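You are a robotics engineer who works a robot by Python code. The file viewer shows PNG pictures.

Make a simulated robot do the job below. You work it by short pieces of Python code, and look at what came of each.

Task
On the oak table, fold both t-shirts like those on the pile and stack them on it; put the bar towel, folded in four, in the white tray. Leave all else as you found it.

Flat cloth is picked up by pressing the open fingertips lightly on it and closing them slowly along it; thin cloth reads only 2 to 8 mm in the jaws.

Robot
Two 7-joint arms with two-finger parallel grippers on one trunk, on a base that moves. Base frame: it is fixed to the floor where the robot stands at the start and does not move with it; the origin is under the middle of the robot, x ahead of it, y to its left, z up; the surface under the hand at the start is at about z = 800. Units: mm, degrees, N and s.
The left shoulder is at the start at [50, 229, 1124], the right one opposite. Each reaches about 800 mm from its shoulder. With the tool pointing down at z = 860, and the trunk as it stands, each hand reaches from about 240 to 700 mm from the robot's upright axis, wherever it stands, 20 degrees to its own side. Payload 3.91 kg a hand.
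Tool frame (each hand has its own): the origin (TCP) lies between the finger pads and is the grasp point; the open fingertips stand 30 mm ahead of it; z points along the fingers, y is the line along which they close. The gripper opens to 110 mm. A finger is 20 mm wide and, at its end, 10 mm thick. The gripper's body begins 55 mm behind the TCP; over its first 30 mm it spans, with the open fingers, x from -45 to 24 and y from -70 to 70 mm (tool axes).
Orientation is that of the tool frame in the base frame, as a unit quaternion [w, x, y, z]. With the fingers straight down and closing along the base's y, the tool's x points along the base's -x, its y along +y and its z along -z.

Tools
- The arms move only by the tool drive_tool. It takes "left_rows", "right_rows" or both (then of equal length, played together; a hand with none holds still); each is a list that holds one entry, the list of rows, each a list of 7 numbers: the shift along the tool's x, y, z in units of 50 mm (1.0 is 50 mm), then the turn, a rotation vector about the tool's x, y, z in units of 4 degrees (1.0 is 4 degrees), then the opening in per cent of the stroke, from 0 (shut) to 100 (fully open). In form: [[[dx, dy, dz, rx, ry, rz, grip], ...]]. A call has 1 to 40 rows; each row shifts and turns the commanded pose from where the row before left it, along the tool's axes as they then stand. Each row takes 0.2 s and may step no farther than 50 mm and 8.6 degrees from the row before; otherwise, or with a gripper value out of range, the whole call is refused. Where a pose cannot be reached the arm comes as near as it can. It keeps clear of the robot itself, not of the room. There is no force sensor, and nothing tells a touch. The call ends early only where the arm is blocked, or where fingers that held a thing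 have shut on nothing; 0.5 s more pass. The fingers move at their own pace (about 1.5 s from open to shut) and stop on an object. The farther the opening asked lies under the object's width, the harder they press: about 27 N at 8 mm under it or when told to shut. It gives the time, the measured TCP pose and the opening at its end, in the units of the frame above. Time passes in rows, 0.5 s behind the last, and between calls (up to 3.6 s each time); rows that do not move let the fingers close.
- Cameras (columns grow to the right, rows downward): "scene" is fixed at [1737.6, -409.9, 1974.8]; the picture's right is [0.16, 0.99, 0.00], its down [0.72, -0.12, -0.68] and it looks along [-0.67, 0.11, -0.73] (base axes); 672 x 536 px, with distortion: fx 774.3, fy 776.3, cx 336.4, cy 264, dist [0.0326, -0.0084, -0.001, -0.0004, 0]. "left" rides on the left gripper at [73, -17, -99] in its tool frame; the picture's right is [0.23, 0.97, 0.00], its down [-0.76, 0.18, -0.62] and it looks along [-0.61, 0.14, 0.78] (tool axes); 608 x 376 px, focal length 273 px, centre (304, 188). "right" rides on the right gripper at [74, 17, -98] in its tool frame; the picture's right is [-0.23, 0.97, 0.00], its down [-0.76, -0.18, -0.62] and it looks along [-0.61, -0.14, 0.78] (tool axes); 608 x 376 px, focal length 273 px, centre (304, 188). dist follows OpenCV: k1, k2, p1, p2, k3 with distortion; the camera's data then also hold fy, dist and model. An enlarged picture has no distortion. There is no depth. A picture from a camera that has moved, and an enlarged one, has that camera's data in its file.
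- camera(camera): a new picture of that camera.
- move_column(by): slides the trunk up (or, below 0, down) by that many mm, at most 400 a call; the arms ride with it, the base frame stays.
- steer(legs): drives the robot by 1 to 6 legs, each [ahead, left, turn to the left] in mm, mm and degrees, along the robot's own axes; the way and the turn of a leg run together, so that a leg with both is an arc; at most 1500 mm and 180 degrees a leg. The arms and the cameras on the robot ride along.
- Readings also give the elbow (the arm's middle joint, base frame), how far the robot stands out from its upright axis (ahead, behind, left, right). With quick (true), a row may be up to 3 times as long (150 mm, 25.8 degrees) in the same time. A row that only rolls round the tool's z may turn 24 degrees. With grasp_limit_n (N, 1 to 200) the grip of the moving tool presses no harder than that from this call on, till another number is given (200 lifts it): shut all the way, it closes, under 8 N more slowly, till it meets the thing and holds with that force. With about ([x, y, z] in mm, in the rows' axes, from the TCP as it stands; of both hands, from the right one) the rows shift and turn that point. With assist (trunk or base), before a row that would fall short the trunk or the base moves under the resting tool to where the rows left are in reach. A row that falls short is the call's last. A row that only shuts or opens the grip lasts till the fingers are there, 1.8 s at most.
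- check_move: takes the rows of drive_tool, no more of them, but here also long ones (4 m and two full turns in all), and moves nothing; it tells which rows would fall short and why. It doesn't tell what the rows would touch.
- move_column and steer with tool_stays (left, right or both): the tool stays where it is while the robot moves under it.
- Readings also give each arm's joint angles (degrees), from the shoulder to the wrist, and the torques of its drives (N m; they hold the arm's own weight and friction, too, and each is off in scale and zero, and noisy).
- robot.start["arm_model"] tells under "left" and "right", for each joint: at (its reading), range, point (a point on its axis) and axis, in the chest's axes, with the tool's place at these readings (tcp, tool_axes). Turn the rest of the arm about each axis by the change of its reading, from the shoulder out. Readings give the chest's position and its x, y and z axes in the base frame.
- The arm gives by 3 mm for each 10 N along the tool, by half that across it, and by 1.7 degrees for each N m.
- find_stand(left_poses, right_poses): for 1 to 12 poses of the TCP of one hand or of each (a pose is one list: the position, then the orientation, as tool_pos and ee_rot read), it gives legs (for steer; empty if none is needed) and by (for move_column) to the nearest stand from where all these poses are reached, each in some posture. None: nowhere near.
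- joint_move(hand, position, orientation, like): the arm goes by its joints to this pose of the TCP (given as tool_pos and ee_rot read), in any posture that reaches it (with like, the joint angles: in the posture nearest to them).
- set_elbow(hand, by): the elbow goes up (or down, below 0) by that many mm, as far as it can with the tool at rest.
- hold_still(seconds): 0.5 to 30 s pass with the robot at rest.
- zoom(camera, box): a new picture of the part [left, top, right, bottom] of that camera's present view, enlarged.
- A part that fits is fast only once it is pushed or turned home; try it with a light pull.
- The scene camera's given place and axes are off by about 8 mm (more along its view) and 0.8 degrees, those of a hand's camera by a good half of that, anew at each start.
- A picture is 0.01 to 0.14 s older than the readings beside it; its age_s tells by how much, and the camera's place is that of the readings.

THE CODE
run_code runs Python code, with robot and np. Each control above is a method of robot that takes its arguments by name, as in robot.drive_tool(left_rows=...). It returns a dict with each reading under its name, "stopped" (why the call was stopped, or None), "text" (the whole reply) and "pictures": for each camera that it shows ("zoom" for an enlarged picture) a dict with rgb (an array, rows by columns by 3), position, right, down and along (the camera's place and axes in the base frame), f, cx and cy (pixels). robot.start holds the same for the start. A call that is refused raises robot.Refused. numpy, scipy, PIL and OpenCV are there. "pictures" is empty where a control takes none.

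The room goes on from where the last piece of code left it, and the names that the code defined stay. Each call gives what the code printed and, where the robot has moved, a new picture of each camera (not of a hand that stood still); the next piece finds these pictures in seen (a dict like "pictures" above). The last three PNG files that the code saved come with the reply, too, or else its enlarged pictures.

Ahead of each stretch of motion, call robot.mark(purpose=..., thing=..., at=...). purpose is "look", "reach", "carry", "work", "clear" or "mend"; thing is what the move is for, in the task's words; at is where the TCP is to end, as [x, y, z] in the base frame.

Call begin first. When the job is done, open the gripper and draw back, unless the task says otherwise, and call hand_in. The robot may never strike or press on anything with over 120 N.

Request:
begin()

```text
The code runs in /workdir/runs/start0.
time: 0.0
left_tool_pos: [349.6, 36.5, 1072.2]
left_ee_rot: [0.003, -0.002, 1.0, -0.004]
left_opening: 109.9
left_joint angles: [157.7, 5.1, -136.6, 110.5, -22.1, 57.6, -127.5]
left_joint torques: [8.86, 3.22, 2.26, -3.27, 0.04, 0.0, 0.08]
left_elbow: [181.0, 242.9, 1404.9]
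right_tool_pos: [422.6, -380.5, 981.1]
right_ee_rot: [-0.002, -0.003, 1.0, 0.003]
right_opening: 109.9
right_joint angles: [88.8, 72.9, -79.9, 104.3, -87.8, 98.7, -148.7]
right_joint torques: [6.36, 0.44, 4.22, -0.31, 0.04, 0.07, 0.06]
right_elbow: [159.9, -519.0, 1125.0]
trunk travel left (down, up): [-344.0, 159.0]
robot x, y, heading: [0.4, 2.9, 0.1]
stands out: [470.0, 300.0, 310.0, 580.0]
chest position: [-0.1, 0.1, 1123.6]
chest axes: [[1.0, 0.0, 0.0], [0.0, 1.0, 0.0], [0.0, 0.0, 1.0]]
at 0 s; pictures: scene, right, left
```

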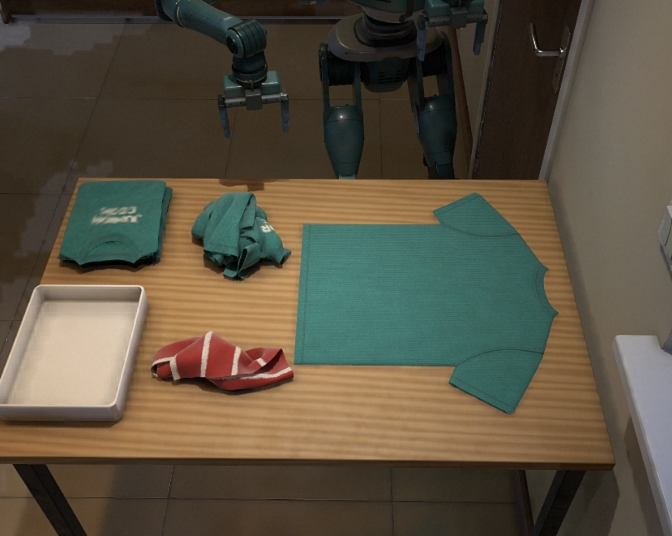

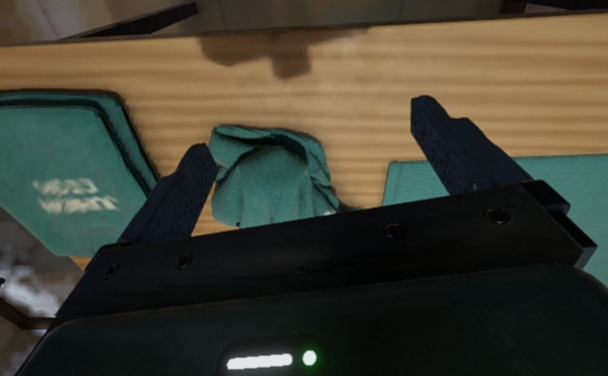

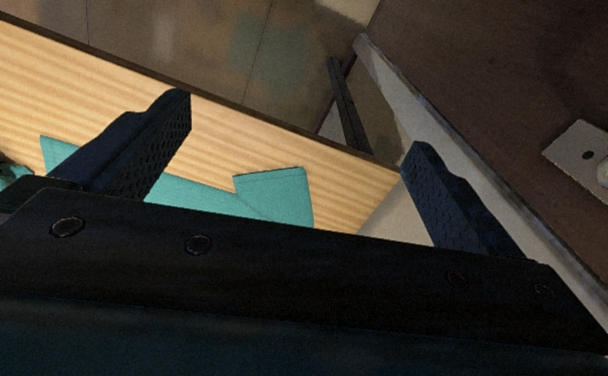

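```python
import numpy as np, cv2, json
from PIL import Image
print(robot.start.keys())
for k,v in robot.start.items():
    if k not in ('pictures','text'): print(k, v)
for k,p in robot.start['pictures'].items():
    print(k, {a:b for a,b in p.items() if a!='rgb'})
z1=robot.zoom(camera='scene', box=[40,160,200,290])
z2=robot.zoom(camera='scene', box=[170,170,310,290])
z3=robot.zoom(camera='scene', box=[135,300,310,420])
print({a:b for a,b in z1['pictures']['zoom'].items() if a!='rgb'}, z1['pictures']['zoom']['rgb'].shape)
```

```text
dict_keys(['stopped', 'text', 'time', 'left_tool_pos', 'left_ee_rot', 'left_opening', 'left_joint angles', 'left_joint torques', 'left_elbow', 'right_tool_pos', 'right_ee_rot', 'right_opening', 'right_joint angles', 'right_joint torques', 'right_elbow', 'trunk travel left (down, up)', 'robot x, y, heading', 'stands out', 'chest position', 'chest axes', 'pictures', 'arm_model'])
stopped None
time 0.0
left_tool_pos [349.6, 36.5, 1072.2]
left_ee_rot [0.003, -0.002, 1.0, -0.004]
left_opening 109.9
left_joint angles [157.7, 5.1, -136.6, 110.5, -22.1, 57.6, -127.5]
left_joint torques [8.86, 3.22, 2.26, -3.27, 0.04, 0.0, 0.08]
left_elbow [181.0, 242.9, 1404.9]
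right_tool_pos [422.6, -380.5, 981.1]
right_ee_rot [-0.002, -0.003, 1.0, 0.003]
right_opening 109.9
right_joint angles [88.8, 72.9, -79.9, 104.3, -87.8, 98.7, -148.7]
right_joint torques [6.36, 0.44, 4.22, -0.31, 0.04, 0.07, 0.06]
right_elbow [159.9, -519.0, 1125.0]
trunk travel left (down, up) [-344.0, 159.0]
robot x, y, heading [0.4, 2.9, 0.1]
stands out [470.0, 300.0, 310.0, 580.0]
chest position [-0.1, 0.1, 1123.6]
chest axes [[1.0, 0.0, 0.0], [0.0, 1.0, 0.0], [0.0, 0.0, 1.0]]
arm_model {'left': {'at': [157.66, 5.08, -136.59, 110.48, -22.13, 57.63, -127.49], 'range': [[-66.0, 170.0], [-23.0, 147.0], [-147.0, 147.0], [2.0, 144.0], [-164.0, 164.0], [-115.0, 115.0], [-172.0, 172.0]], 'point': [[50.0, 164.6, 0.0], [50.0, 229.0, 0.0], [85.2, 237.2, 85.7], [181.3, 242.8, 281.2], [243.0, 175.1, 246.2], [348.8, 38.0, 138.5], [349.1, 37.6, 83.5]], 'axis': [[0.0, -1.0, 0.0], [-0.9249, 0.0, 0.3801], [-0.3786, -0.0886, -0.9213], [0.6111, 0.7236, -0.3207], [-0.5187, 0.6722, 0.5282], [0.7914, 0.6114, -0.0009], [-0.0044, 0.0072, 1.0]], 'slides': [False, False, False, False, False, False, False], 'tcp': [349.7, 36.6, -51.5], 'tool_axes': [[-1.0, -0.0034, -0.0044], [-0.0034, 1.0, -0.0072], [0.0044, -0.0072, -1.0]]}, 'right': {'at': [88.77, 72.87, -79.94, 104.32, -87.82, 98.71, -148.71], 'range': [[-66.0, 170.0], [-23.0, 147.0], [-147.0, 147.0], [2.0, 144.0], [-164.0, 164.0], [-115.0, 115.0], [-172.0, 172.0]], 'point': [[50.0, -164.6, 0.0], [50.0, -229.0, 0.0], [77.4, -317.9, -0.6], [160.2, -519.5, 1.1], [251.4, -486.9, 16.3], [423.2, -381.3, 47.1], [423.1, -381.1, -7.9]], 'axis': [[0.0, -1.0, 0.0], [-0.0215, 0.0, -0.9998], [0.2944, -0.9557, -0.0063], [-0.1457, -0.0514, 0.988], [0.8423, 0.5173, 0.1511], [-0.524, 0.8517, 0.0056], [-0.0032, 0.0046, -1.0]], 'slides': [False, False, False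, False, False, False, False], 'tcp': [422.6, -380.5, -142.9], 'tool_axes': [[-1.0, -0.0055, 0.0031], [-0.0055, 1.0, 0.0046], [-0.0032, 0.0046, -1.0]]}}
scene {'position': array([1737.6, -409.9, 1974.8]), 'right': array([0.1601, 0.9871, 0.    ]), 'down': array([ 0.7231, -0.1173, -0.6807]), 'along': array([-0.6719,  0.1089, -0.7326]), 'f': 774.3, 'cx': 336.4, 'cy': 264.0, 'fy': 776.3, 'dist': array([ 0.0326, -0.0084, -0.001 , -0.0004,  0.    ]), 'model': 'radial', 'age_s': 0.081}
right {'position': array([ 348.5, -364.1, 1078.9]), 'right': array([0.2224, 0.975 , 0.005 ]), 'down': array([ 0.7648, -0.1777,  0.6193]), 'along': array([ 0.6047, -0.1339, -0.7851]), 'f': 272.6, 'cx': 304.0, 'cy': 188.0, 'age_s': 0.055}
left {'position': array([ 275.9,   21. , 1172.1]), 'right': array([-0.23  ,  0.9731, -0.0067]), 'down': array([0.7587, 0.1837, 0.6249]), 'along': array([ 0.6095,  0.1386, -0.7806]), 'f': 272.6, 'cx': 304.0, 'cy': 188.0, 'age_s': 0.04}
{'position': array([1737.6, -409.9, 1974.8]), 'right': array([0.1601, 0.9871, 0.    ]), 'down': array([ 0.7231, -0.1173, -0.6807]), 'along': array([-0.6719,  0.1089, -0.7326]), 'f': 3217.0, 'cx': 1231.3, 'cy': 429.9, 'age_s': 0.081} (538, 672, 3)
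at 0 s; pictures: 002_zoom.png, 003_zoom.png, 004_zoom.png
```

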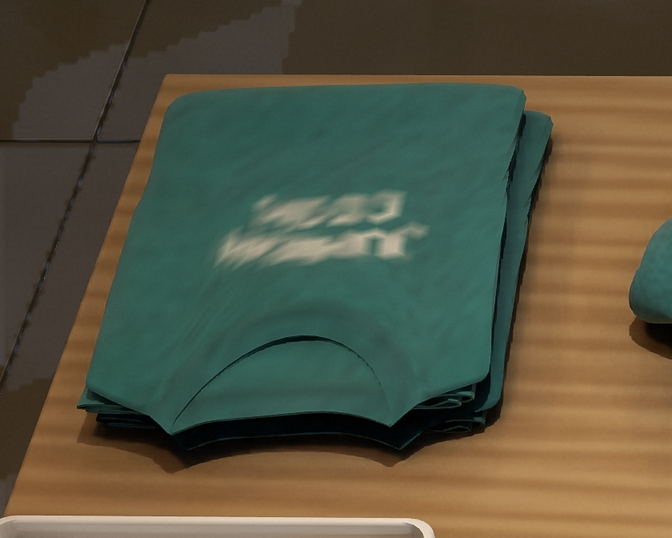

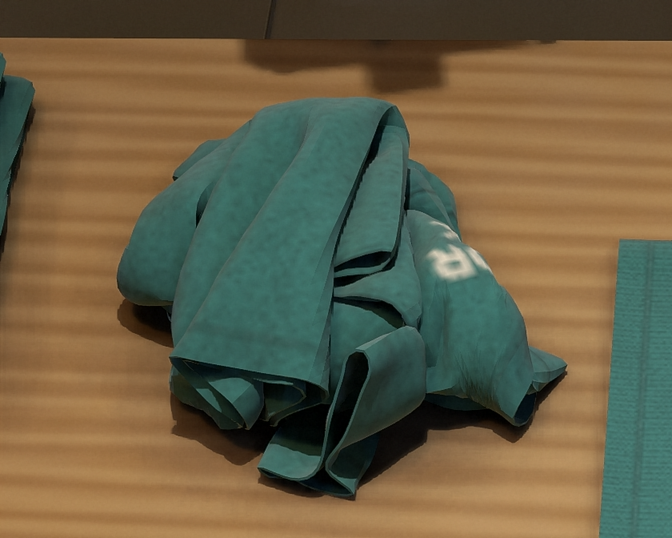

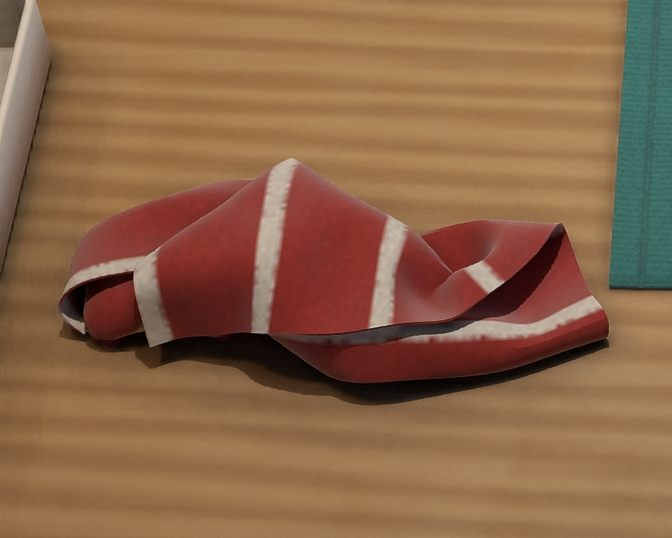

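```python
def proj(p, P):
    P=np.asarray(P,float)
    d=P-np.asarray(p['position'])
    X=d@np.asarray(p['right']);Y=d@np.asarray(p['down']);Z=d@np.asarray(p['along'])
    x=X/Z;y=Y/Z
    if p.get('dist') is not None:
        k1,k2,p1,p2,k3=p['dist'];r2=x*x+y*y
        rad=1+k1*r2+k2*r2*r2+k3*r2**3
        x,y=x*rad+2*p1*x*y+p2*(r2+2*x*x), y*rad+p1*(r2+2*y*y)+2*p2*x*y
    return np.stack([p['f']*x+p['cx'], p.get('fy',p['f'])*y+p['cy']],-1)
def ray(p,u,v):
    x=(u-p['cx'])/p['f'];y=(v-p['cy'])/p.get('fy',p['f'])
    if p.get('dist') is not None:
        K=np.array([[p['f'],0,p['cx']],[0,p.get('fy',p['f']),p['cy']],[0,0,1]])
        x,y=cv2.undistortPoints(np.array([[[u,v]]],float),K,np.array(p['dist']))[0,0]
    d=x*np.asarray(p['right'])+y*np.asarray(p['down'])+np.asarray(p['along'])
    return d/np.linalg.norm(d)
def hit(p,u,v,z=800):
    d=ray(p,u,v);o=np.asarray(p['position'])
    return o+d*(z-o[2])/d[2]
def topview(p,z=800,xr=(250,1250),yr=(-1100,600),s=0.6,name=None,grid=100):
    # picture: up = +x, left = +y  (as robot sees it)
    H=int((xr[1]-xr[0])*s);W=int((yr[1]-yr[0])*s)
    xs=xr[1]-(np.arange(H)+.5)/s; ys=yr[1]-(np.arange(W)+.5)/s
    X,Y=np.meshgrid(xs,ys,indexing='ij')
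    uv=proj(p,np.stack([X,Y,np.full_like(X,z)],-1)).astype(np.float32)
    im=cv2.remap(np.ascontiguousarray(p['rgb']),uv[...,0],uv[...,1],cv2.INTER_CUBIC)
    if grid:
        ov=im.copy()
        for x in range(int(np.ceil(xr[0]/grid))*grid,int(xr[1])+1,grid):
            r=int((xr[1]-x)*s); cv2.line(ov,(0,r),(W,r),(255,255,255),1)
        for y in range(int(np.ceil(yr[0]/grid))*grid,int(yr[1])+1,grid):
            c=int((yr[1]-y)*s); cv2.line(ov,(c,0),(c,H),(255,255,255),1)
        im=cv2.addWeighted(ov,0.3,im,0.7,0)
        for x in range(int(np.ceil(xr[0]/grid))*grid,int(xr[1])+1,grid):
            r=int((xr[1]-x)*s); cv2.putText(im,str(x),(2,r-2),cv2.FONT_HERSHEY_SIMPLEX,0.4,(255,255,0),1)
        for y in range(int(np.ceil(yr[0]/grid))*grid,int(yr[1])+1,grid):
            c=int((yr[1]-y)*s); cv2.putText(im,str(y),(c+2,12),cv2.FONT_HERSHEY_SIMPLEX,0.4,(255,255,0),1)
    if name: Image.fromarray(im).save(name)
    return im
S0=robot.start['pictures']['scene']
topview(S0,name='top.png',s=0.7)
for n,(u,v) in dict(tl=(79,178),tr=(546,180),br=(614,464),bl=(0,456),hem1=(303,224),hem2=(294,364),ap1=(441,224),ap2=(455,366),sl1a=(433,210),sl1b=(475,192),sl2a=(449,382),sl2b=(510,414),n1=(549,269),n2=(558,313)).items():
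    print(n,hit(S0,u,v).round(0))
z=robot.zoom(camera='scene', box=[280,170,580,430])
```

```text
tl [ 300. -776.  800.]
tr [478. 282. 800.]
br [1182.  148.  800.]
bl [1002. -861.  800.]
hem1 [ 532. -288.  800.]
hem2 [ 896. -353.  800.]
ap1 [580.   8. 800.]
ap2 [948. -60. 800.]
sl1a [534.   2. 800.]
sl1b [491. 110. 800.]
sl2a [980. -80. 800.]
sl2b [1062.    8.  800.]
n1 [744. 194. 800.]
n2 [858. 171. 800.]
at 0 s; pictures: top.png
```

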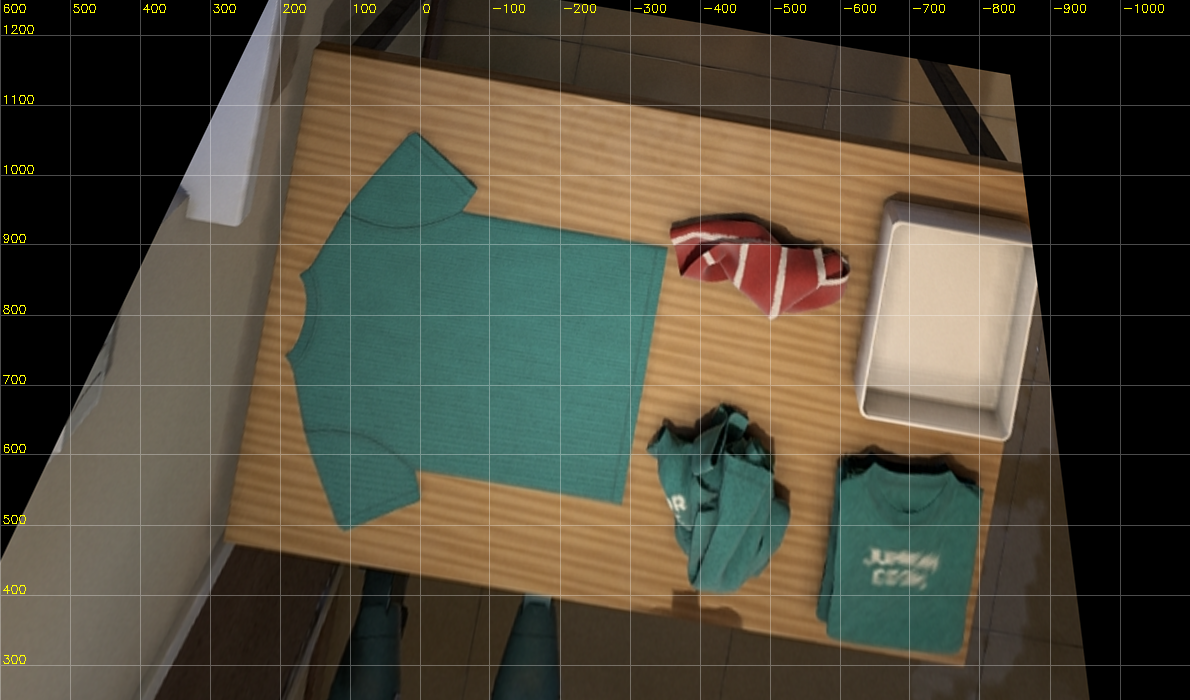

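```python
z1=robot.zoom(camera='scene', box=[140,0,560,230])
z2=robot.zoom(camera='scene', box=[50,215,175,285])
z3=robot.zoom(camera='scene', box=[410,180,580,430])
```

```text
at 0 s; pictures: 006_zoom.png, 007_zoom.png, 008_zoom.png
```

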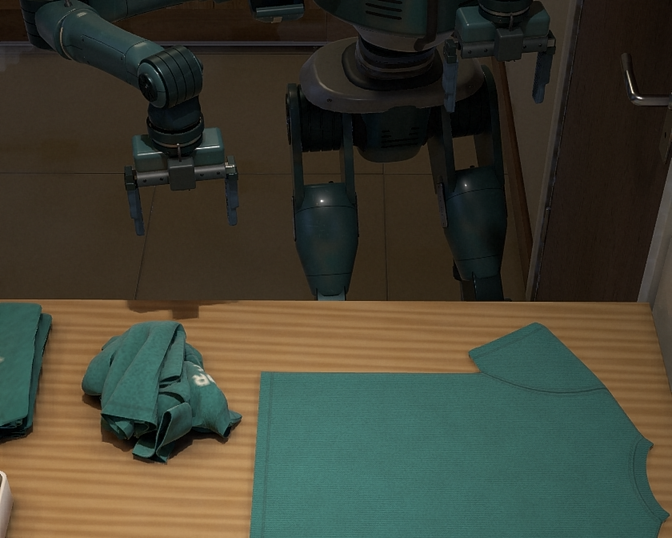

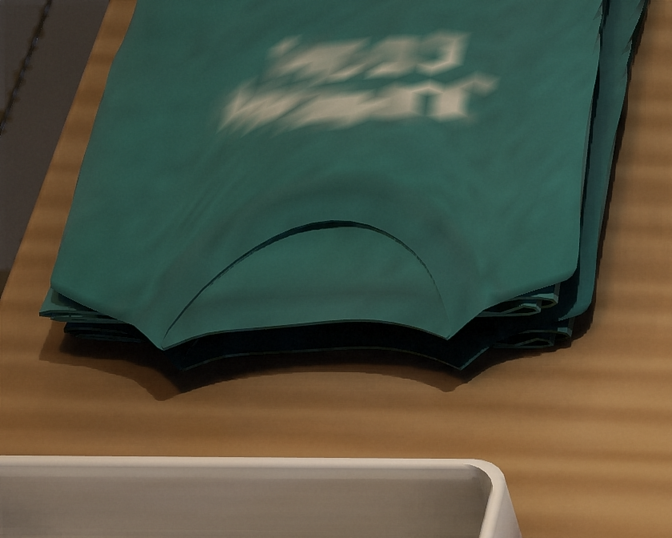

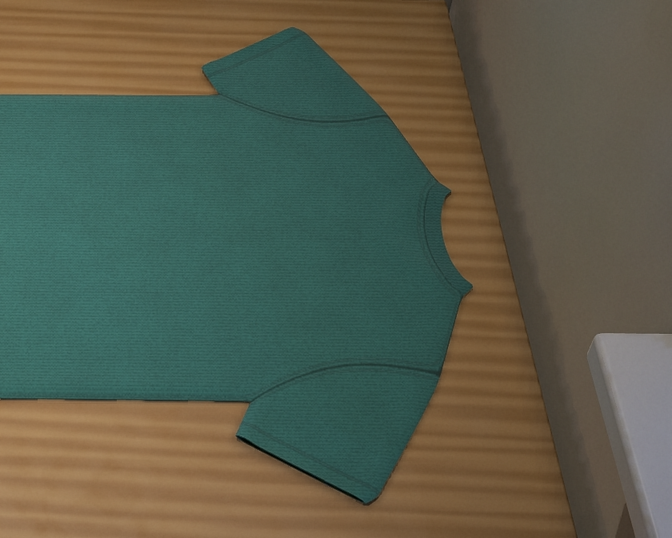

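```python
from scipy.spatial.transform import Rotation as Rot, Slerp
def q2R(q): return Rot.from_quat([q[1],q[2],q[3],q[0]]).as_matrix()
def R2q(R):
    q=Rot.from_matrix(R).as_quat(); return [q[3],q[0],q[1],q[2]]
st=robot.start
def mark_tips(p,st,hand,name=None,im=None):
    im=p['rgb'].copy() if im is None else im
    R=q2R(st[hand+'_ee_rot']);t=np.array(st[hand+'_tool_pos']);o=st[hand+'_opening']
    for s in (-1,1):
        pts=[t+R@np.array([a,s*(o/2+b),30]) for a,b in ((-10,0),(10,0),(10,10),(-10,10))]
        uv=proj(p,pts)
        cv2.polylines(im,[np.round(uv*16).astype(np.int32)],True,(255,0,0),1,cv2.LINE_AA,4)
    if name: Image.fromarray(im).save(name)
    return im
def bright(im,g=0.55): return (255*(im/255.)**g).astype(np.uint8)
za=robot.zoom(camera='scene', box=[200,60,312,150])['pictures']['zoom']
zb=robot.zoom(camera='scene', box=[395,0,507,90])['pictures']['zoom']
mark_tips(za,st,'right','a.png',bright(za['rgb']));mark_tips(zb,st,'left','b.png',bright(zb['rgb']))
L0=st['pictures']['left'];R0=st['pictures']['right']
ia=topview(L0,xr=(250,750),yr=(-900,400),s=0.8);ib=topview(R0,xr=(250,750),yr=(-900,400),s=0.8);ic=topview(S0,xr=(250,750),yr=(-900,400),s=0.8)
Image.fromarray(np.vstack([ia,ib,ic])).save('c.png')
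```

```text
at 0 s; pictures: a.png, b.png, c.png
```

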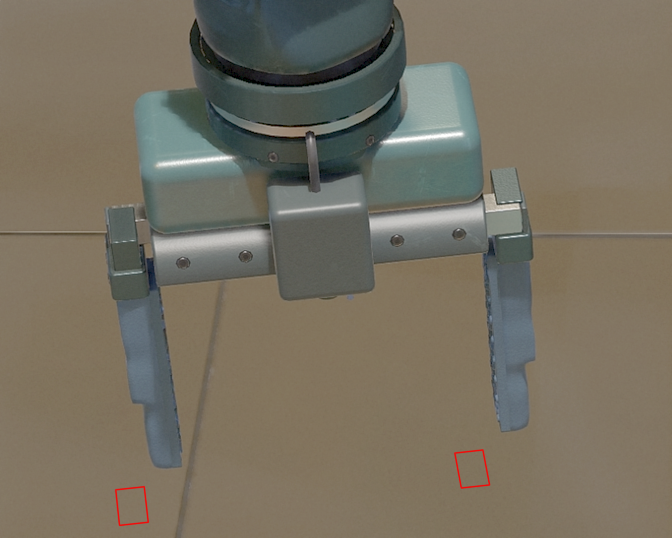

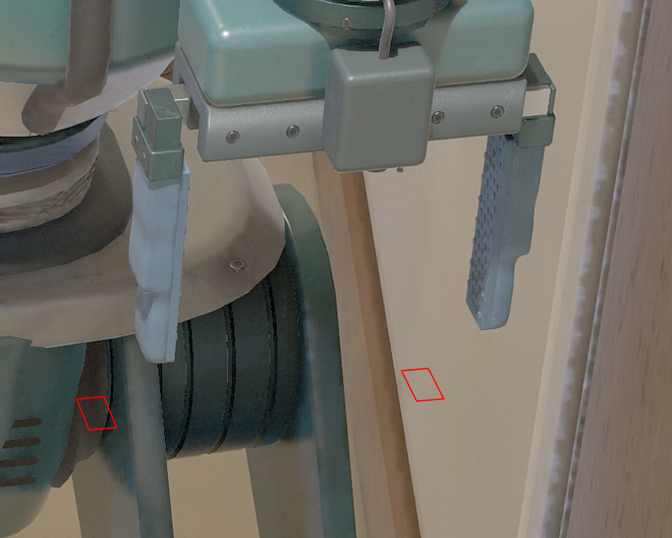

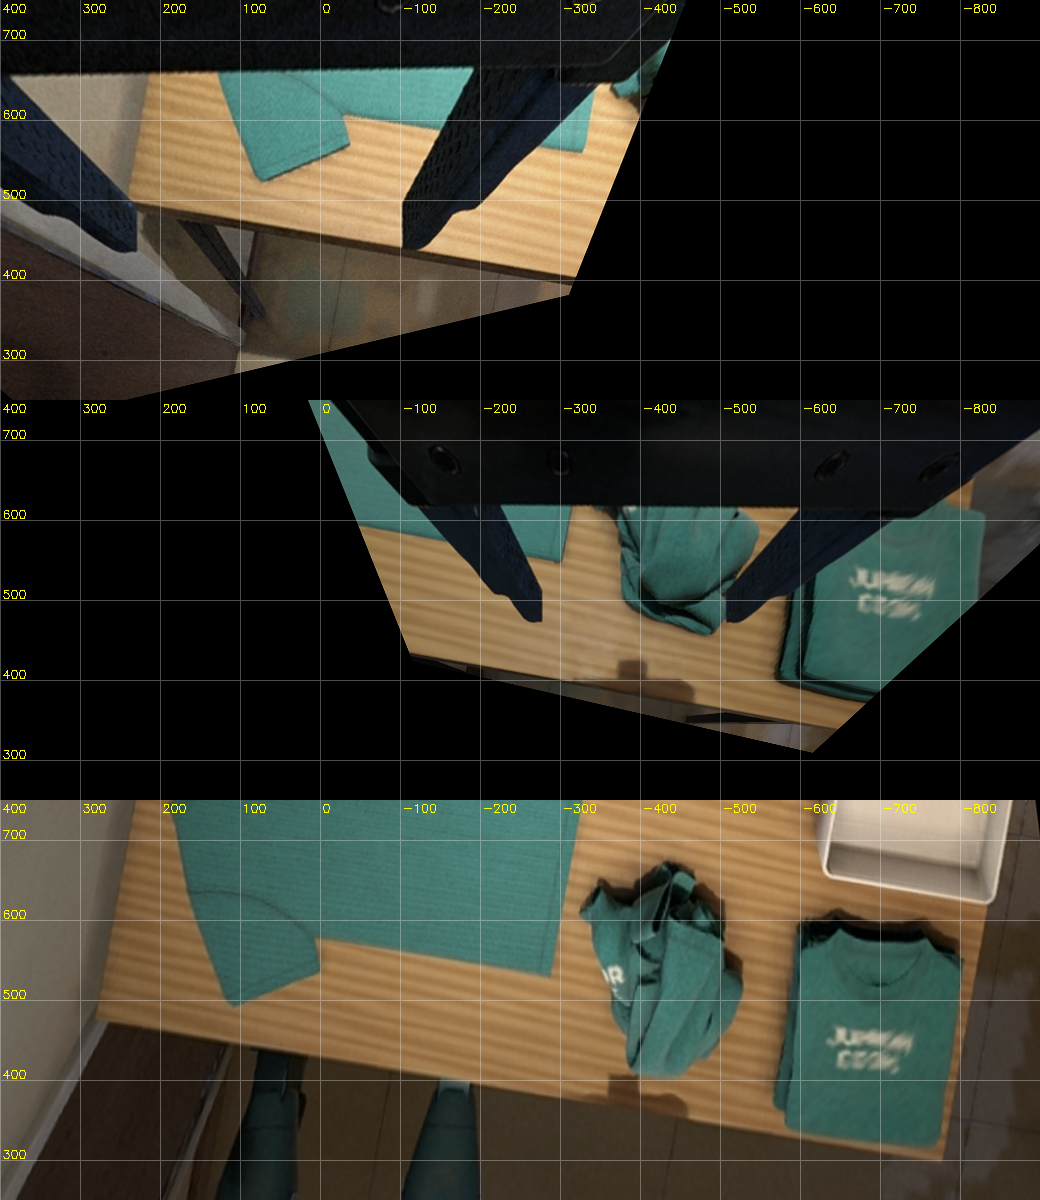

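```python
zl1=robot.zoom(camera='left', box=[220,120,420,244])['pictures']['zoom']
zl2=robot.zoom(camera='left', box=[10,80,210,204])['pictures']['zoom']
zr1=robot.zoom(camera='right', box=[300,80,500,204])['pictures']['zoom']
```

```text
at 0 s; pictures: 011_zoom.png, 012_zoom.png, 013_zoom.png
```

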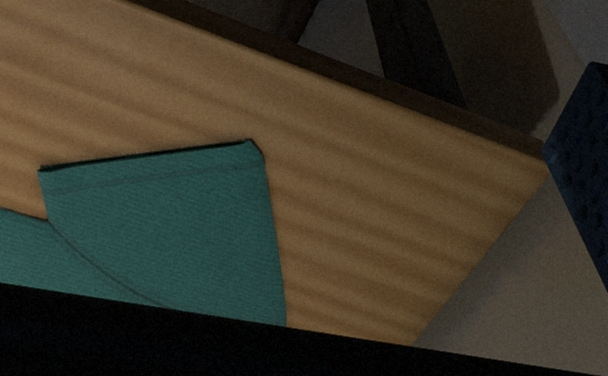

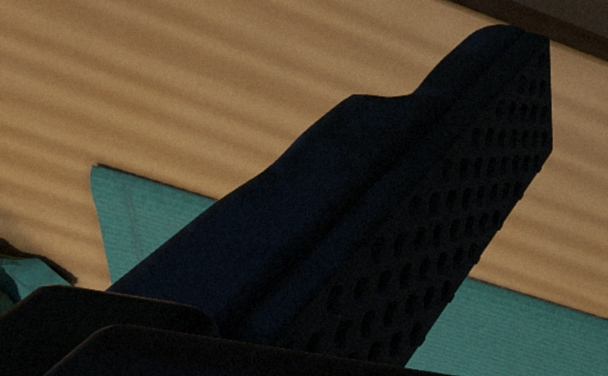

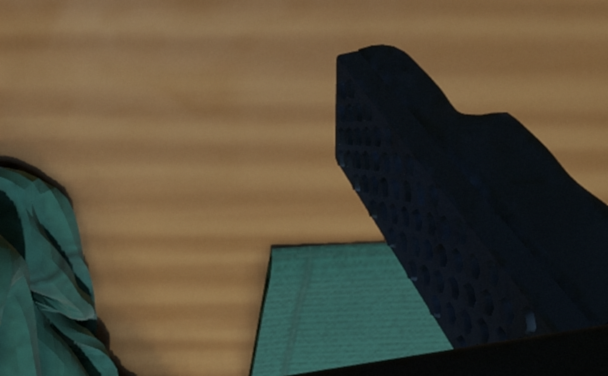

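```python
zs1=robot.zoom(camera='scene', box=[420,160,560,272])['pictures']['zoom']
zs2=robot.zoom(camera='scene', box=[270,200,480,380])['pictures']['zoom']
zs3=robot.zoom(camera='scene', box=[430,300,650,480])['pictures']['zoom']
```

```text
at 0 s; pictures: 014_zoom.png, 015_zoom.png, 016_zoom.png
```

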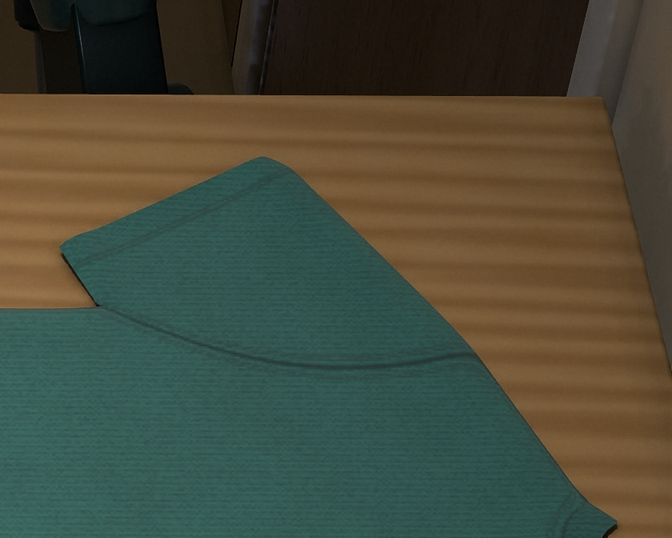

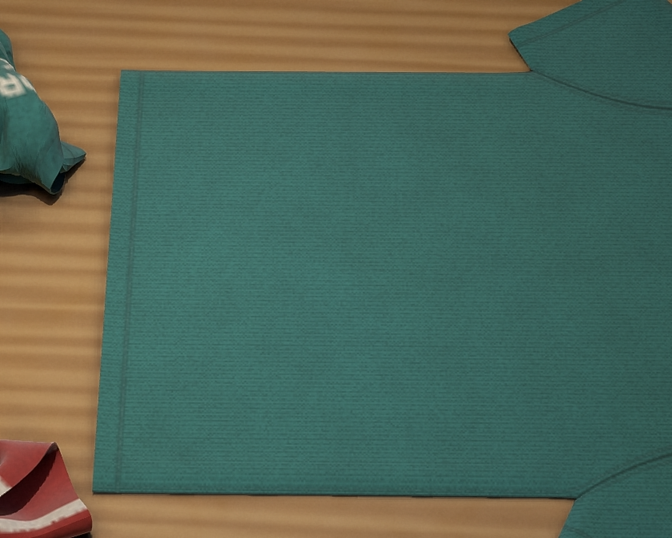

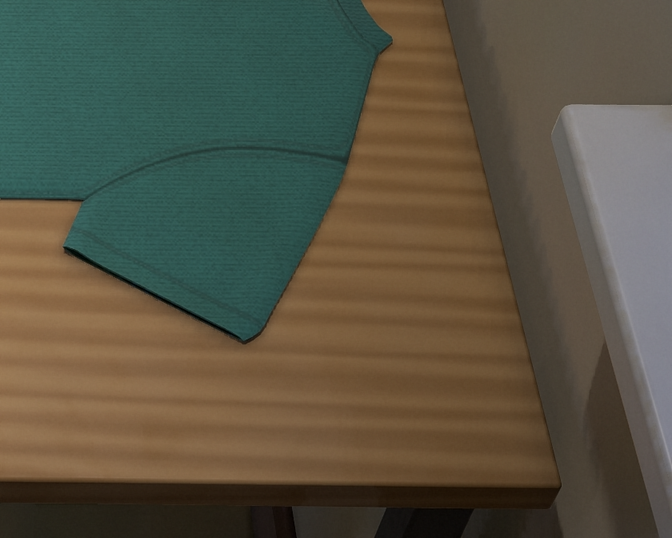

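```python
from scipy.optimize import least_squares
CAL={'scene':np.zeros(6),'left':np.zeros(6),'right':np.zeros(6)}
def fix(p,cam,c=None):
    c=CAL[cam] if c is None else c
    M=np.stack([p['right'],p['down'],p['along']],1)
    U_,_,Vt=np.linalg.svd(M);M=U_@Vt
    q=dict(p); q['position']=np.asarray(p['position'])+M@c[:3]
    M2=M@Rot.from_rotvec(np.radians(c[3:])).as_matrix()
    q['right'],q['down'],q['along']=M2.T
    return q
def toolpt(st,hand,v): return np.array(st[hand+'_tool_pos'])+q2R(st[hand+'_ee_rot'])@np.array(v,float)
known=[ (za,'scene',toolpt(st,'right',(-10,-55,30)),(181,466),3.),
 (za,'scene',toolpt(st,'right',(-10,55,30)),(501,431),3.),
 (zb,'scene',toolpt(st,'left',(-10,-55,30)),(174,361),3.),
 (zb,'scene',toolpt(st,'left',(-10,55,30)),(480,329),3.),
 (zl2,'left',toolpt(st,'left',(10,-55,30)),(550,38),1.),
 (zl2,'left',toolpt(st,'left',(-10,-55,30)),(552,150),1.),
 (L0,'left',toolpt(st,'left',(10,55,30)),(415,141),1.5),
 (L0,'left',toolpt(st,'left',(-10,55,30)),(401,168),1.5),
 (zr1,'right',toolpt(st,'right',(10,55,30)),(337,55),1.),
 (zr1,'right',toolpt(st,'right',(-10,55,30)),(336,156),1.),
 (R0,'right',toolpt(st,'right',(10,-55,30)),(205,143),1.5),
 (R0,'right',toolpt(st,'right',(-10,-55,30)),(218,168),1.5)]
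feat=[ (4,[(zl1,'left',(39,171)),(zs1,'scene',(61,248))]),
 (4,[(zl1,'left',(250,143)),(zs1,'scene',(264,157))]),
 (3,[(zl1,'left',(48,221)),(zs1,'scene',(99,306))]),
 (0,[(zl1,'left',(549,164)),(zs1,'scene',(603,98))]),
 (3,[(zl2,'left',(92,166)),(zr1,'right',(272,247)),(zs2,'scene',(121,70))])]
def res(x):
    C={'scene':x[0:6],'left':x[6:12],'right':x[12:18]};zt=x[18]
    r=list(x[0:6]/[8,8,12,.8,.8,.8])+list(x[6:12]/[3,3,3,.5,.5,.5])+list(x[12:18]/[3,3,3,.5,.5,.5])+[(zt-800)/6]
    for p,c,P,uv,s in known:
        q=fix(p,c,C[c]);d=np.linalg.norm(P-q['position'])
        r+=list((proj(q,P)-uv)*d/q['f']/s)
    for h,obs in feat:
        Ps=np.array([hit(fix(p,c,C[c]),*uv,z=zt+h)[:2] for p,c,uv in obs])
        r+=list(((Ps-Ps.mean(0))/2).ravel())
    return np.array(r)
x0=np.zeros(19);x0[18]=800
sol=least_squares(res,x0);print(sol.x.round(2));print(sol.fun.round(1))
CAL={'scene':sol.x[0:6],'left':sol.x[6:12],'right':sol.x[12:18]};ZT=sol.x[18]
S=fix(S0,'scene')
for n,(u,v) in dict(tl=(79,178),tr=(546,180),br=(613,460),bl=(0,454)).items(): print(n,hit(S,u,v,ZT).round(0))
```

```text
[ 1.9000e-01  4.2000e-01  2.2830e+01 -5.5000e-01 -6.3000e-01  1.7000e-01
 -3.6800e+00  3.9400e+00  1.0420e+01 -2.2000e-01  7.0000e-01  6.4000e-01
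 -3.7000e-01  5.6300e+00 -5.5000e-01 -8.2000e-01 -2.6000e-01 -0.0000e+00
  8.0238e+02]
[ 0.   0.1  1.9 -0.7 -0.8  0.2 -1.2  1.3  3.5 -0.4  1.4  1.3 -0.1  1.9
 -0.2 -1.6 -0.5 -0.   0.4  0.6  0.2  0.3  0.1 -0.3 -0.2 -0.3  0.2  0.3
 -0.3  0.5  1.  -0.7 -0.9 -1.8  0.7  0.1 -0.9  0.   0.6 -0.4 -0.4  0.6
  1.2  0.4 -0.1 -0.4  0.1  0.3  0.4 -0.3 -0.4 -0.2 -0.2  0.2  0.2 -0.4
 -0.7  0.4  0.7  0.3 -0.4 -0.7  0.8  0.4 -0.3]
tl [ 328. -786.  802.]
tr [508. 243. 802.]
br [1180.  122.  802.]
bl [1007. -868.  802.]
at 0 s; pictures: none, as the robot has not moved
```

```python
TH=np.radians(-10.0);O=np.array([508.,243.,0])
RT=Rot.from_rotvec([0,0,TH]).as_matrix()
def T2B(p): return O+RT@np.array(p,float)
def B2T(P): return RT.T@(np.array(P,float)-O)
def camT(p,cam):
    q=fix(p,cam); q['position']=B2T(q['position'])
    for k in ('right','down','along'): q[k]=RT.T@q[k]
    return q
def tri(obs):
    A=np.zeros((3,3));b=np.zeros(3)
    for p,uv in obs:
        d=ray(p,*uv);M=np.eye(3)-np.outer(d,d);A+=M;b+=M@p['position']
    P=np.linalg.solve(A,b)
    return P,[float(np.linalg.norm(np.cross(P-p['position'],ray(p,*uv)))) for p,uv in obs]
ST=camT(S0,'scene');LT=camT(L0,'left');RTc=camT(R0,'right')
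print('robot',B2T([0,0,0]), 'cam', ST['position'])
print('baseboard',hit(ST,513,472,0),hit(ST,524,534,0),hit(ST,455,60,0),hit(ST,464,160,0))
print('door frame floor (left cam)',hit(LT,358,36,0))
topview(ST,z=ZT,xr=(-100,760),yr=(-1120,100),s=0.9,name='top.png',grid=50)
zh=robot.zoom(camera='scene', box=[470,0,672,160])['pictures']['zoom'];Image.fromarray(bright(zh['rgb'])).save('a.png')
Image.fromarray(cv2.resize(bright(L0['rgb']),None,fx=1.6,fy=1.6)).save('b.png')
```

```text
robot [-458.08583136 -327.52155824    0.        ] cam [1309.05696092 -429.48475722 1957.79037087]
baseboard [288.60664715  14.66182355   0.        ] [461.53867255  19.21156528   0.        ] [-1709.13003167    23.39350165     0.        ] [-1024.01384185     1.67383182     0.        ]
door frame floor (left cam) [-80.44080508  19.70770169   0.        ]
at 0 s; pictures: top.png, a.png, b.png
```

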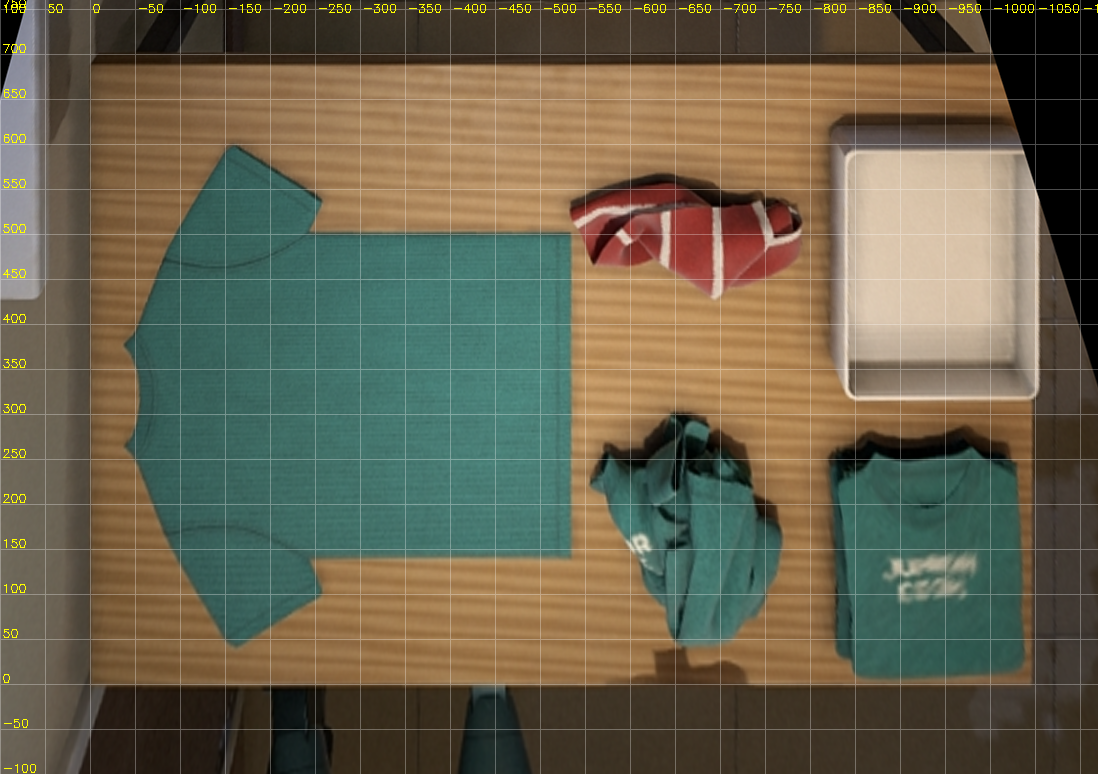

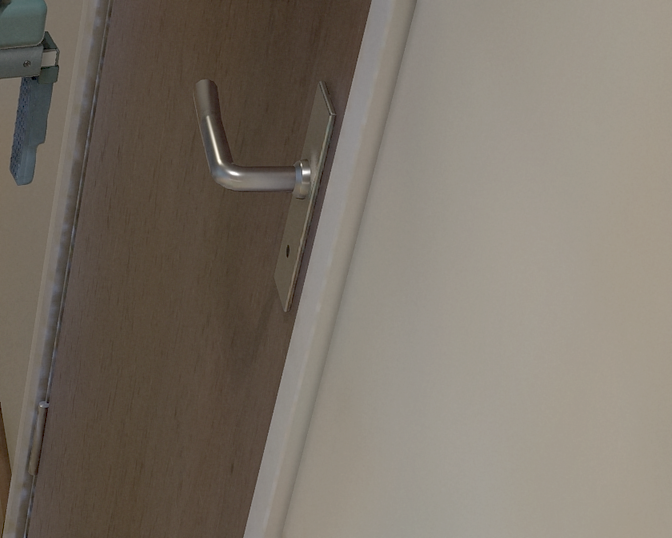

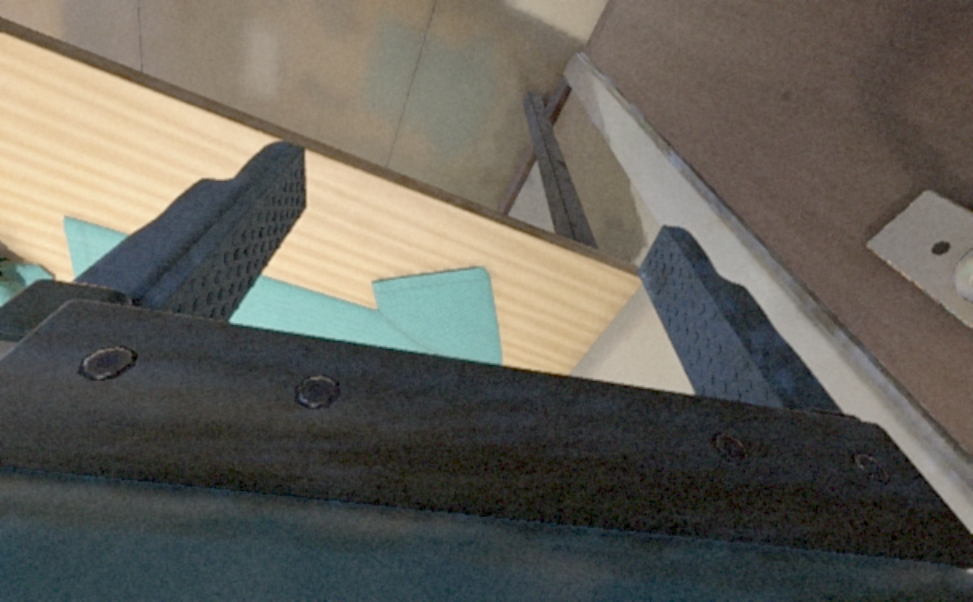

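```python
zhT=camT(zh,'scene')
print('keyhole',tri([(zhT,(288,252)),(LT,(587.5,155))]))
def hitv(p,u,v,vv):
    d=ray(p,u,v);o=p['position'];return o+d*(vv-o[1])/d[1]
def hitz(p,u,v,z): return hit(p,u,v,z)
rose=hitv(zhT,304,178,22);print('rose',rose,'bend',hitz(zhT,222,180,rose[2]),'end',hitz(zhT,205,85,rose[2]))
sw=hitv(ST,668,336,30);print('sill at wall',sw,'sill corner',hitz(ST,616,338,sw[2]))
AM=robot.start['arm_model']
def fk(hand,q):
    m=AM[hand];R=np.eye(3);t=np.zeros(3);pts=[];ax=[]
    for i in range(7):
        a=np.array(m['axis'][i]);a=a/np.linalg.norm(a);p=np.array(m['point'][i])
        pts.append(R@p+t);ax.append(R@a)
        Ri=Rot.from_rotvec(a*np.radians(q[i]-m['at'][i])).as_matrix()
        t=R@(p-Ri@p)+t;R=R@Ri
    Rt=np.array(m['tool_axes']).T
    U_,_,Vt=np.linalg.svd(Rt);Rt=U_@Vt
    return R@np.array(m['tcp'])+t,R@Rt,np.array(pts),np.array(ax)
def ik(hand,p,R,q0,it=60):
    q=np.array(q0,float);rg=np.array(AM[hand]['range'])
    for _ in range(it):
        t,Rt,pts,ax=fk(hand,q)
        e=np.r_[p-t,200*Rot.from_matrix(R@Rt.T).as_rotvec()]
        if np.linalg.norm(e)<.2:break
        J=np.vstack([np.cross(ax,t-pts).T,200*ax.T])
        W=np.ones(7)
        for k in range(2):
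            dq=np.degrees(W*(J.T@np.linalg.solve((J*W)@J.T+100*np.eye(6),e)))
            lim=((q+dq>rg[:,1]-2)&(dq>0))|((q+dq<rg[:,0]+2)&(dq<0))
            if not lim.any():break
            W[lim]=1e-3
        dq*=min(1,10/np.abs(dq).max());q=np.clip(q+dq,rg[:,0]+1,rg[:,1]-1)
    return q,np.linalg.norm(e),pts
LAST=dict(robot.start)
CMD={}
def sync(r=None):
    r=LAST if r is None else r
    for h in ('left','right'):
        g=CMD[h][2] if h in CMD else 110.
        CMD[h]=(B2T(r[h+'_tool_pos']),RT.T@q2R(r[h+'_ee_rot']),g)
sync()
def ori(yaw=0,pitch=0,roll=0):
    # table frame. yaw 0: closing along V, camera toward the robot. pitch>0: fingers point to the side opposite the camera. roll: about tool x
    return Rot.from_euler('z',yaw,degrees=True).as_matrix()@np.diag([-1.,1,-1])@Rot.from_euler('y',-pitch,degrees=True).as_matrix()@Rot.from_euler('x',roll,degrees=True).as_matrix()
def tip(h,r=None):
    if r is None: p,R,_=CMD[h]
    else: p,R=B2T(r[h+'_tool_pos']),RT.T@q2R(r[h+'_ee_rot'])
    return p+30*R[:,2]
def show(r=None):
    r=LAST if r is None else r
    x,y,hd=r['robot x, y, heading']
    print('t',r['time'],'stopped',r['stopped'],'| robot',B2T([x,y,0])[:2].round(0),round(hd+10,1),'chest z',r['chest position'][2],'out',r['stands out'])
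    for h in ('left','right'):
        R=RT.T@q2R(r[h+'_ee_rot'])
        print(' ',h,'tip',tip(h,r).round(1),'err',(tip(h,r)-tip(h)).round(1),'rot err',round(np.degrees(Rot.from_matrix(R.T@CMD[h][1]).magnitude()),1),'open',r[h+'_opening'],'elbow',B2T(r[h+'_elbow']).round(0),'q',np.round(r[h+'_joint angles']).astype(int).tolist(),'tq',r[h+'_joint torques'][:4])
def to_rows(h,path):
    p,R,_=CMD[h];rows=[]
    for tp,Rn,g in path:
        pn=np.array(tp,float)-30*Rn[:,2]
        d=R.T@(pn-p)/50;w=np.degrees(Rot.from_matrix(R.T@Rn).as_rotvec())/4
        rows.append([*map(float,d),*map(float,w),float(np.clip(g/1.1,0,100))]);p,R=pn,Rn
    return rows,(p,R,path[-1][2])
from scipy.interpolate import PchipInterpolator
def path(h,keys,start=None):
    # keys: (rows, tip, R, opening mm); smooth through the keys
    t0,R0_,g0=(tip(h),CMD[h][1],CMD[h][2]) if start is None else start
    T=[0];P=[np.array(t0,float)];Rs=[R0_];G=[g0]
    for n,p,R,g in keys:
        T.append(T[-1]+n);P.append(P[-1] if p is None else np.array(p,float));Rs.append(Rs[-1] if R is None else R);G.append(G[-1] if g is None else g)
    ts=np.arange(1,T[-1]+1)
    pp=PchipInterpolator(T,np.array(P))(ts);rr=Slerp(T,Rot.from_matrix(np.array(Rs)))(ts).as_matrix();gg=np.interp(ts,T,G)
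    return [(a,b,c) for a,b,c in zip(pp,rr,gg)]
def chest(r=None,stand=None):
    r=LAST if r is None else r
    if stand is not None:
        return np.array([stand[0],stand[1],stand[3]]),Rot.from_euler('z',stand[2],degrees=True).as_matrix()
    return B2T(r['chest position']),RT.T@np.array(r['chest axes']).T
def sim(h,pth,stand=None,q0=None,every=4):
    c,Rc=chest(stand=stand);q=np.array(LAST[h+'_joint angles'] if q0 is None else q0)
    for i,(tp,R,g) in enumerate(pth):
        q,e,pts=ik(h,Rc.T@(np.array(tp)-30*R[:,2]-c),Rc.T@R,q)
        if every and (i%every==every-1 or i==len(pth)-1 or e>2): print('  ',h,i,np.round(tp).astype(int),'e',round(e,1),'elbow',(c+Rc@pts[3]).round(0),'q',q.round(0).astype(int).tolist())
    return q
def go(left=None,right=None,check=False,quiet=False,**kw):
    global LAST
    args={};ends={}
    for h,pth in (('left',left),('right',right)):
        if pth is not None:
            rows,ends[h]=to_rows(h,pth);args[h+'_rows']=[rows]
    if check:
        a=np.array(sum([v[0] for v in args.values()],[]))
        print('max step',round(np.linalg.norm(a[:,:3],axis=1).max()*50,1),'mm',round(np.linalg.norm(a[:,3:6],axis=1).max()*4,1),'deg')
        r=robot.check_move(**args);print(r['text']);return r
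    r=robot.drive_tool(**args,**kw);LAST=r
    CMD.update(ends)
    if not quiet or r['stopped']: show(r)
    if r['stopped']: print(r['text'])
    return r
def steer_to(u,v,hd,**kw):
    global LAST
    x,y,h0=LAST['robot x, y, heading'];P=T2B([u,v,0])
    d=Rot.from_euler('z',-h0,degrees=True).as_matrix()@(P-[x,y,0])
    r=robot.steer(legs=[[float(d[0]),float(d[1]),float(hd-10-h0)]],**kw);LAST=r;sync();show();return r
def column(by,**kw):
    global LAST
    r=robot.move_column(by=by,**kw);LAST=r;sync();show();return r
def mark(purpose,thing,p): robot.mark(purpose=purpose,thing=thing,at=[float(a) for a in T2B(p)])
show()
print(ori(0,30)[:,2],ori(90)[:,0],ori(-90)[:,0])
```

```text
keyhole (array([-161.2111748 ,   17.96468709,  966.41044247]), [1.046106591253285, 1.0461065912533416])
rose [-178.76812627   22.         1010.19214824] bend [-176.25880227  -31.64260156 1010.19214824] end [-292.62460465  -25.32220722 1010.19214824]
sill at wall [ 615.72776555   30.         1046.84387992] sill corner [ 620.32038014  -45.44645362 1046.84387992]
t 0.0 stopped None | robot [-458. -325.] 10.1 chest z 1123.6 out [470.0, 300.0, 310.0, 580.0]
  left tip [-119.9 -231.1 1042.2] err [0. 0. 0.] rot err 0.0 open 109.9 elbow [-322.  -57. 1405.] q [158, 5, -137, 110, -22, 58, -128] tq [8.86, 3.22, 2.26, -3.27]
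  right tip [  24.  -628.7  951.1] err [0. 0. 0.] rot err 0.0 open 109.9 elbow [-210. -811. 1125.] q [89, 73, -80, 104, -88, 99, -149] tq [6.36, 0.44, 4.22, -0.31]
[ 0.5        0.        -0.8660254] [-2.22044605e-16 -1.00000000e+00  0.00000000e+00] [-2.22044605e-16  1.00000000e+00  0.00000000e+00]
at 0 s; pictures: none, as the robot has not moved
```

```python
def stand_start(h,stand):
    c,Rc=chest(stand=stand);t,R,_,_=fk(h,LAST[h+'_joint angles']);R=Rc@R
    return c+Rc@t+30*R[:,2],R,110.
def arc(u_fold,v,r,z0,angs,dragf,sgn=1,k=0.85):
    return [np.array([u_fold+dragf(a)-sgn*r*np.cos(np.radians(a)),v,z0+k*r*np.sin(np.radians(a))]) for a in angs]
stand=(-330,-450,0,1124)
for h,R,g,v,r in (('left',ori(90),(58,-170),-170,141),('right',ori(-90),(152,-515),-515,47)):
    s=stand_start(h,stand);print(h,s[0].round(0))
    keys=[(12,(g[0],g[1],870),R,50),(4,(g[0],g[1],802),R,50),(6,(g[0]-110,g[1],802+.6*r),R,0),(6,(90,g[1],802+.85*r),R,0),(6,(90+r,g[1],812),R,0)]
    q=sim(h,path(h,keys,start=s),stand=stand,every=2)
```

```text
left [  20. -414. 1043.]
   left 1 [  30 -346 1017] e 0.1 elbow [-142. -154. 1394.] q [156, 15, -143, 117, -32, 55, -114]
   left 3 [  40 -287  990] e 0.0 elbow [-126.  -80. 1354.] q [149, 29, -143, 121, -49, 58, -95]
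   left 5 [  47 -239  961] e 0.0 elbow [-124.  -25. 1308.] q [143, 41, -143, 122, -61, 63, -80]
   left 7 [  53 -202  932] e 0.0 elbow [-129.    9. 1268.] q [138, 50, -143, 121, -70, 66, -67]
   left 9 [  57 -178  901] e 0.0 elbow [-130.   21. 1247.] q [134, 53, -145, 120, -75, 64, -54]
   left 11 [  58 -170  870] e 0.0 elbow [-123.   25. 1229.] q [129, 55, -145, 119, -80, 62, -39]
   left 13 [  58 -170  828] e 0.0 elbow [-107.   22. 1211.] q [121, 54, -145, 118, -86, 57, -36]
   left 15 [  58 -170  802] e 0.1 elbow [ -96.   18. 1199.] q [117, 52, -145, 116, -89, 54, -35]
   left 17 [  29 -170  820] e 0.0 elbow [-122.   35. 1199.] q [121, 58, -145, 123, -92, 58, -32]
   left 19 [ -23 -170  857] e 0.0 elbow [-176.   64. 1188.] q [129, 69, -145, 136, -93, 68, -29]
   left 21 [ -52 -170  887] e 0.2 elbow [-209.   77. 1176.] q [137, 76, -144, 142, -91, 77, -29]
   left 23 [ -26 -170  903] e 0.0 elbow [-194.   69. 1194.] q [137, 72, -142, 137, -85, 76, -31]
   left 25 [  32 -170  916] e 0.0 elbow [-157.   48. 1220.] q [134, 62, -138, 125, -79, 73, -37]
   left 27 [  90 -170  922] e 0.0 elbow [-122.   23. 1233.] q [129, 54, -135, 112, -74, 71, -44]
   left 29 [ 137 -170  907] e 0.0 elbow [ -89.    0. 1228.] q [122, 48, -134, 101, -72, 69, -49]
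   left 31 [ 184 -170  868] e 0.0 elbow [ -52.  -27. 1206.] q [113, 41, -132, 88, -70, 65, -55]
   left 33 [ 231 -170  812] e 0.0 elbow [ -16.  -62. 1164.] q [101, 34, -130, 70, -67, 62, -62]
right [  93. -831.  952.]
   right 1 [ 109 -743  948] e 0.0 elbow [-113. -941. 1124.] q [89, 61, -81, 106, -88, 98, -120]
   right 3 [ 123 -667  940] e 0.1 elbow [ -63. -901. 1122.] q [89, 49, -82, 104, -89, 97, -95]
   right 5 [ 135 -604  926] e 0.0 elbow [ -25. -857. 1117.] q [88, 39, -83, 100, -91, 96, -74]
   right 7 [ 144 -556  910] e 0.0 elbow [  -3. -818. 1110.] q [87, 30, -85, 95, -93, 94, -56]
   right 9 [ 150 -526  891] e 0.0 elbow [   9. -791. 1100.] q [85, 25, -86, 91, -95, 92, -39]
   right 11 [ 152 -515  870] e 0.1 elbow [  11. -781. 1089.] q [83, 23, -87, 89, -97, 91, -24]
   right 13 [ 152 -515  831] e 0.0 elbow [   9. -779. 1071.] q [79, 22, -89, 88, -100, 87, -25]
   right 15 [ 152 -515  802] e 0.1 elbow [   7. -776. 1057.] q [77, 22, -90, 86, -102, 84, -25]
   right 17 [ 123 -515  808] e 0.0 elbow [   3. -789. 1058.] q [77, 24, -90, 94, -102, 85, -20]
   right 19 [  71 -515  820] e 0.0 elbow [  -4. -806. 1061.] q [77, 28, -91, 107, -103, 87, -11]
   right 21 [  42 -515  830] e 0.1 elbow [  -6. -812. 1063.] q [77, 29, -90, 113, -103, 88, -5]
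   right 23 [  51 -515  836] e 0.1 elbow [  -4. -810. 1066.] q [78, 29, -90, 112, -102, 89, -7]
   right 25 [  71 -515  840] e 0.2 elbow [  -2. -807. 1070.] q [79, 28, -89, 108, -101, 89, -10]
   right 27 [  90 -515  842] e 0.1 elbow [ 1.000e+00 -8.020e+02  1.072e+03] q [79, 27, -89, 103, -100, 89, -14]
   right 29 [ 106 -515  838] e 0.1 elbow [   2. -797. 1071.] q [79, 26, -89, 100, -100, 88, -16]
   right 31 [ 121 -515  827] e 0.2 elbow [   4. -791. 1067.] q [79, 25, -89, 95, -101, 87, -19]
   right 33 [ 137 -515  812] e 0.0 elbow [   6. -784. 1061.] q [78, 23, -90, 91, -102, 85, -22]
at 0 s; pictures: none, as the robot has not moved
```

```python
np.set_printoptions(suppress=True,linewidth=200)
def simq(h,pth,stand=None,q0=None):
    c,Rc=chest(stand=stand);q=np.array(LAST[h+'_joint angles'] if q0 is None else q0);E=[];Q=[];er=[]
    for tp,R,g in pth:
        q,e,pts=ik(h,Rc.T@(np.array(tp)-30*R[:,2]-c),Rc.T@R,q,it=25)
        E.append(c+Rc@pts[3]);Q.append(q);er.append(e)
    return np.array(E),np.array(Q),np.array(er)
R=ori(90);g=(58,-170);r=141
keys=[(8,(g[0],g[1],870),R,50),(2,(g[0],g[1],802),R,50),(3,(g[0]-130,g[1],802+.6*r),R,0),(3,(65,g[1],802+.85*r),R,0),(3,(65+r,g[1],812),R,0)]
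for stand in [(-330,-520,0,1124),(-330,-590,0,1124),(-330,-520,20,1124),(-280,-560,20,1124),(-240,-600,10,1124),(-240,-600,20,1124),(-240,-560,20,1124),(-240,-560,10,1124),(-240,-620,0,1124)]:
    E,Q,er=simq('left',path('left',keys,start=stand_start('left',stand)),stand)
    print(stand,'max v',E[np.argmax(E[:,1])].round(0),'err',er.max().round(1),'qmin',Q.min(0).round(0),'qmax',Q.max(0).round(0))
```

```text
(-330, -520, 0, 1124) max v [-269.   19. 1112.] err 0.2 qmin [ 104.   17. -145.   75.  -98.   58. -116.] qmax [ 156.  103. -134.  141.  -33.   97.  -47.]
(-330, -590, 0, 1124) max v [-266.  -51. 1118.] err 0.1 qmin [ 103.   19. -144.   67. -101.   58. -118.] qmax [ 157.  113. -128.  132.  -34.  103.  -62.]
(-330, -520, 20, 1124) max v [-285.  -16. 1253.] err 0.2 qmin [  93.    7. -144.   40.  -78.   48. -125.] qmax [ 156.   50. -128.  126.  -23.   69.  -50.]
(-280, -560, 20, 1124) max v [-320.  -26. 1197.] err 0.2 qmin [  98.    8. -145.   60.  -86.   50. -126.] qmax [ 157.   70. -128.  132.  -24.   72.  -55.]
(-240, -600, 10, 1124) max v [-236.  -56. 1138.] err 0.2 qmin [ 106.   18. -145.   82. -102.   58. -117.] qmax [ 157.  115. -128.  139.  -33.  104.  -62.]
(-240, -600, 20, 1124) max v [-304.  -62. 1166.] err 0.2 qmin [ 101.   10. -145.   69.  -92.   53. -125.] qmax [ 158.   89. -131.  133.  -25.   86.  -63.]
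(-240, -560, 20, 1124) max v [-278.  -23. 1184.] err 0.2 qmin [ 102.    9. -145.   74.  -92.   51. -125.] qmax [ 159.   82. -130.  138.  -24.   81.  -54.]
(-240, -560, 10, 1124) max v [-249.  -16. 1142.] err 6.8 qmin [ 107.   12. -145.   86. -101.   55. -123.] qmax [ 160.  110. -133.  143.  -25.  102.  -52.]
(-240, -620, 0, 1124) max v [-175.  -81. 1120.] err 0.2 qmin [ 111.   21. -145.   89. -108.   57. -117.] qmax [ 160.  134. -110.  139.  -34.  111.  -69.]
at 0 s; pictures: none, as the robot has not moved
```

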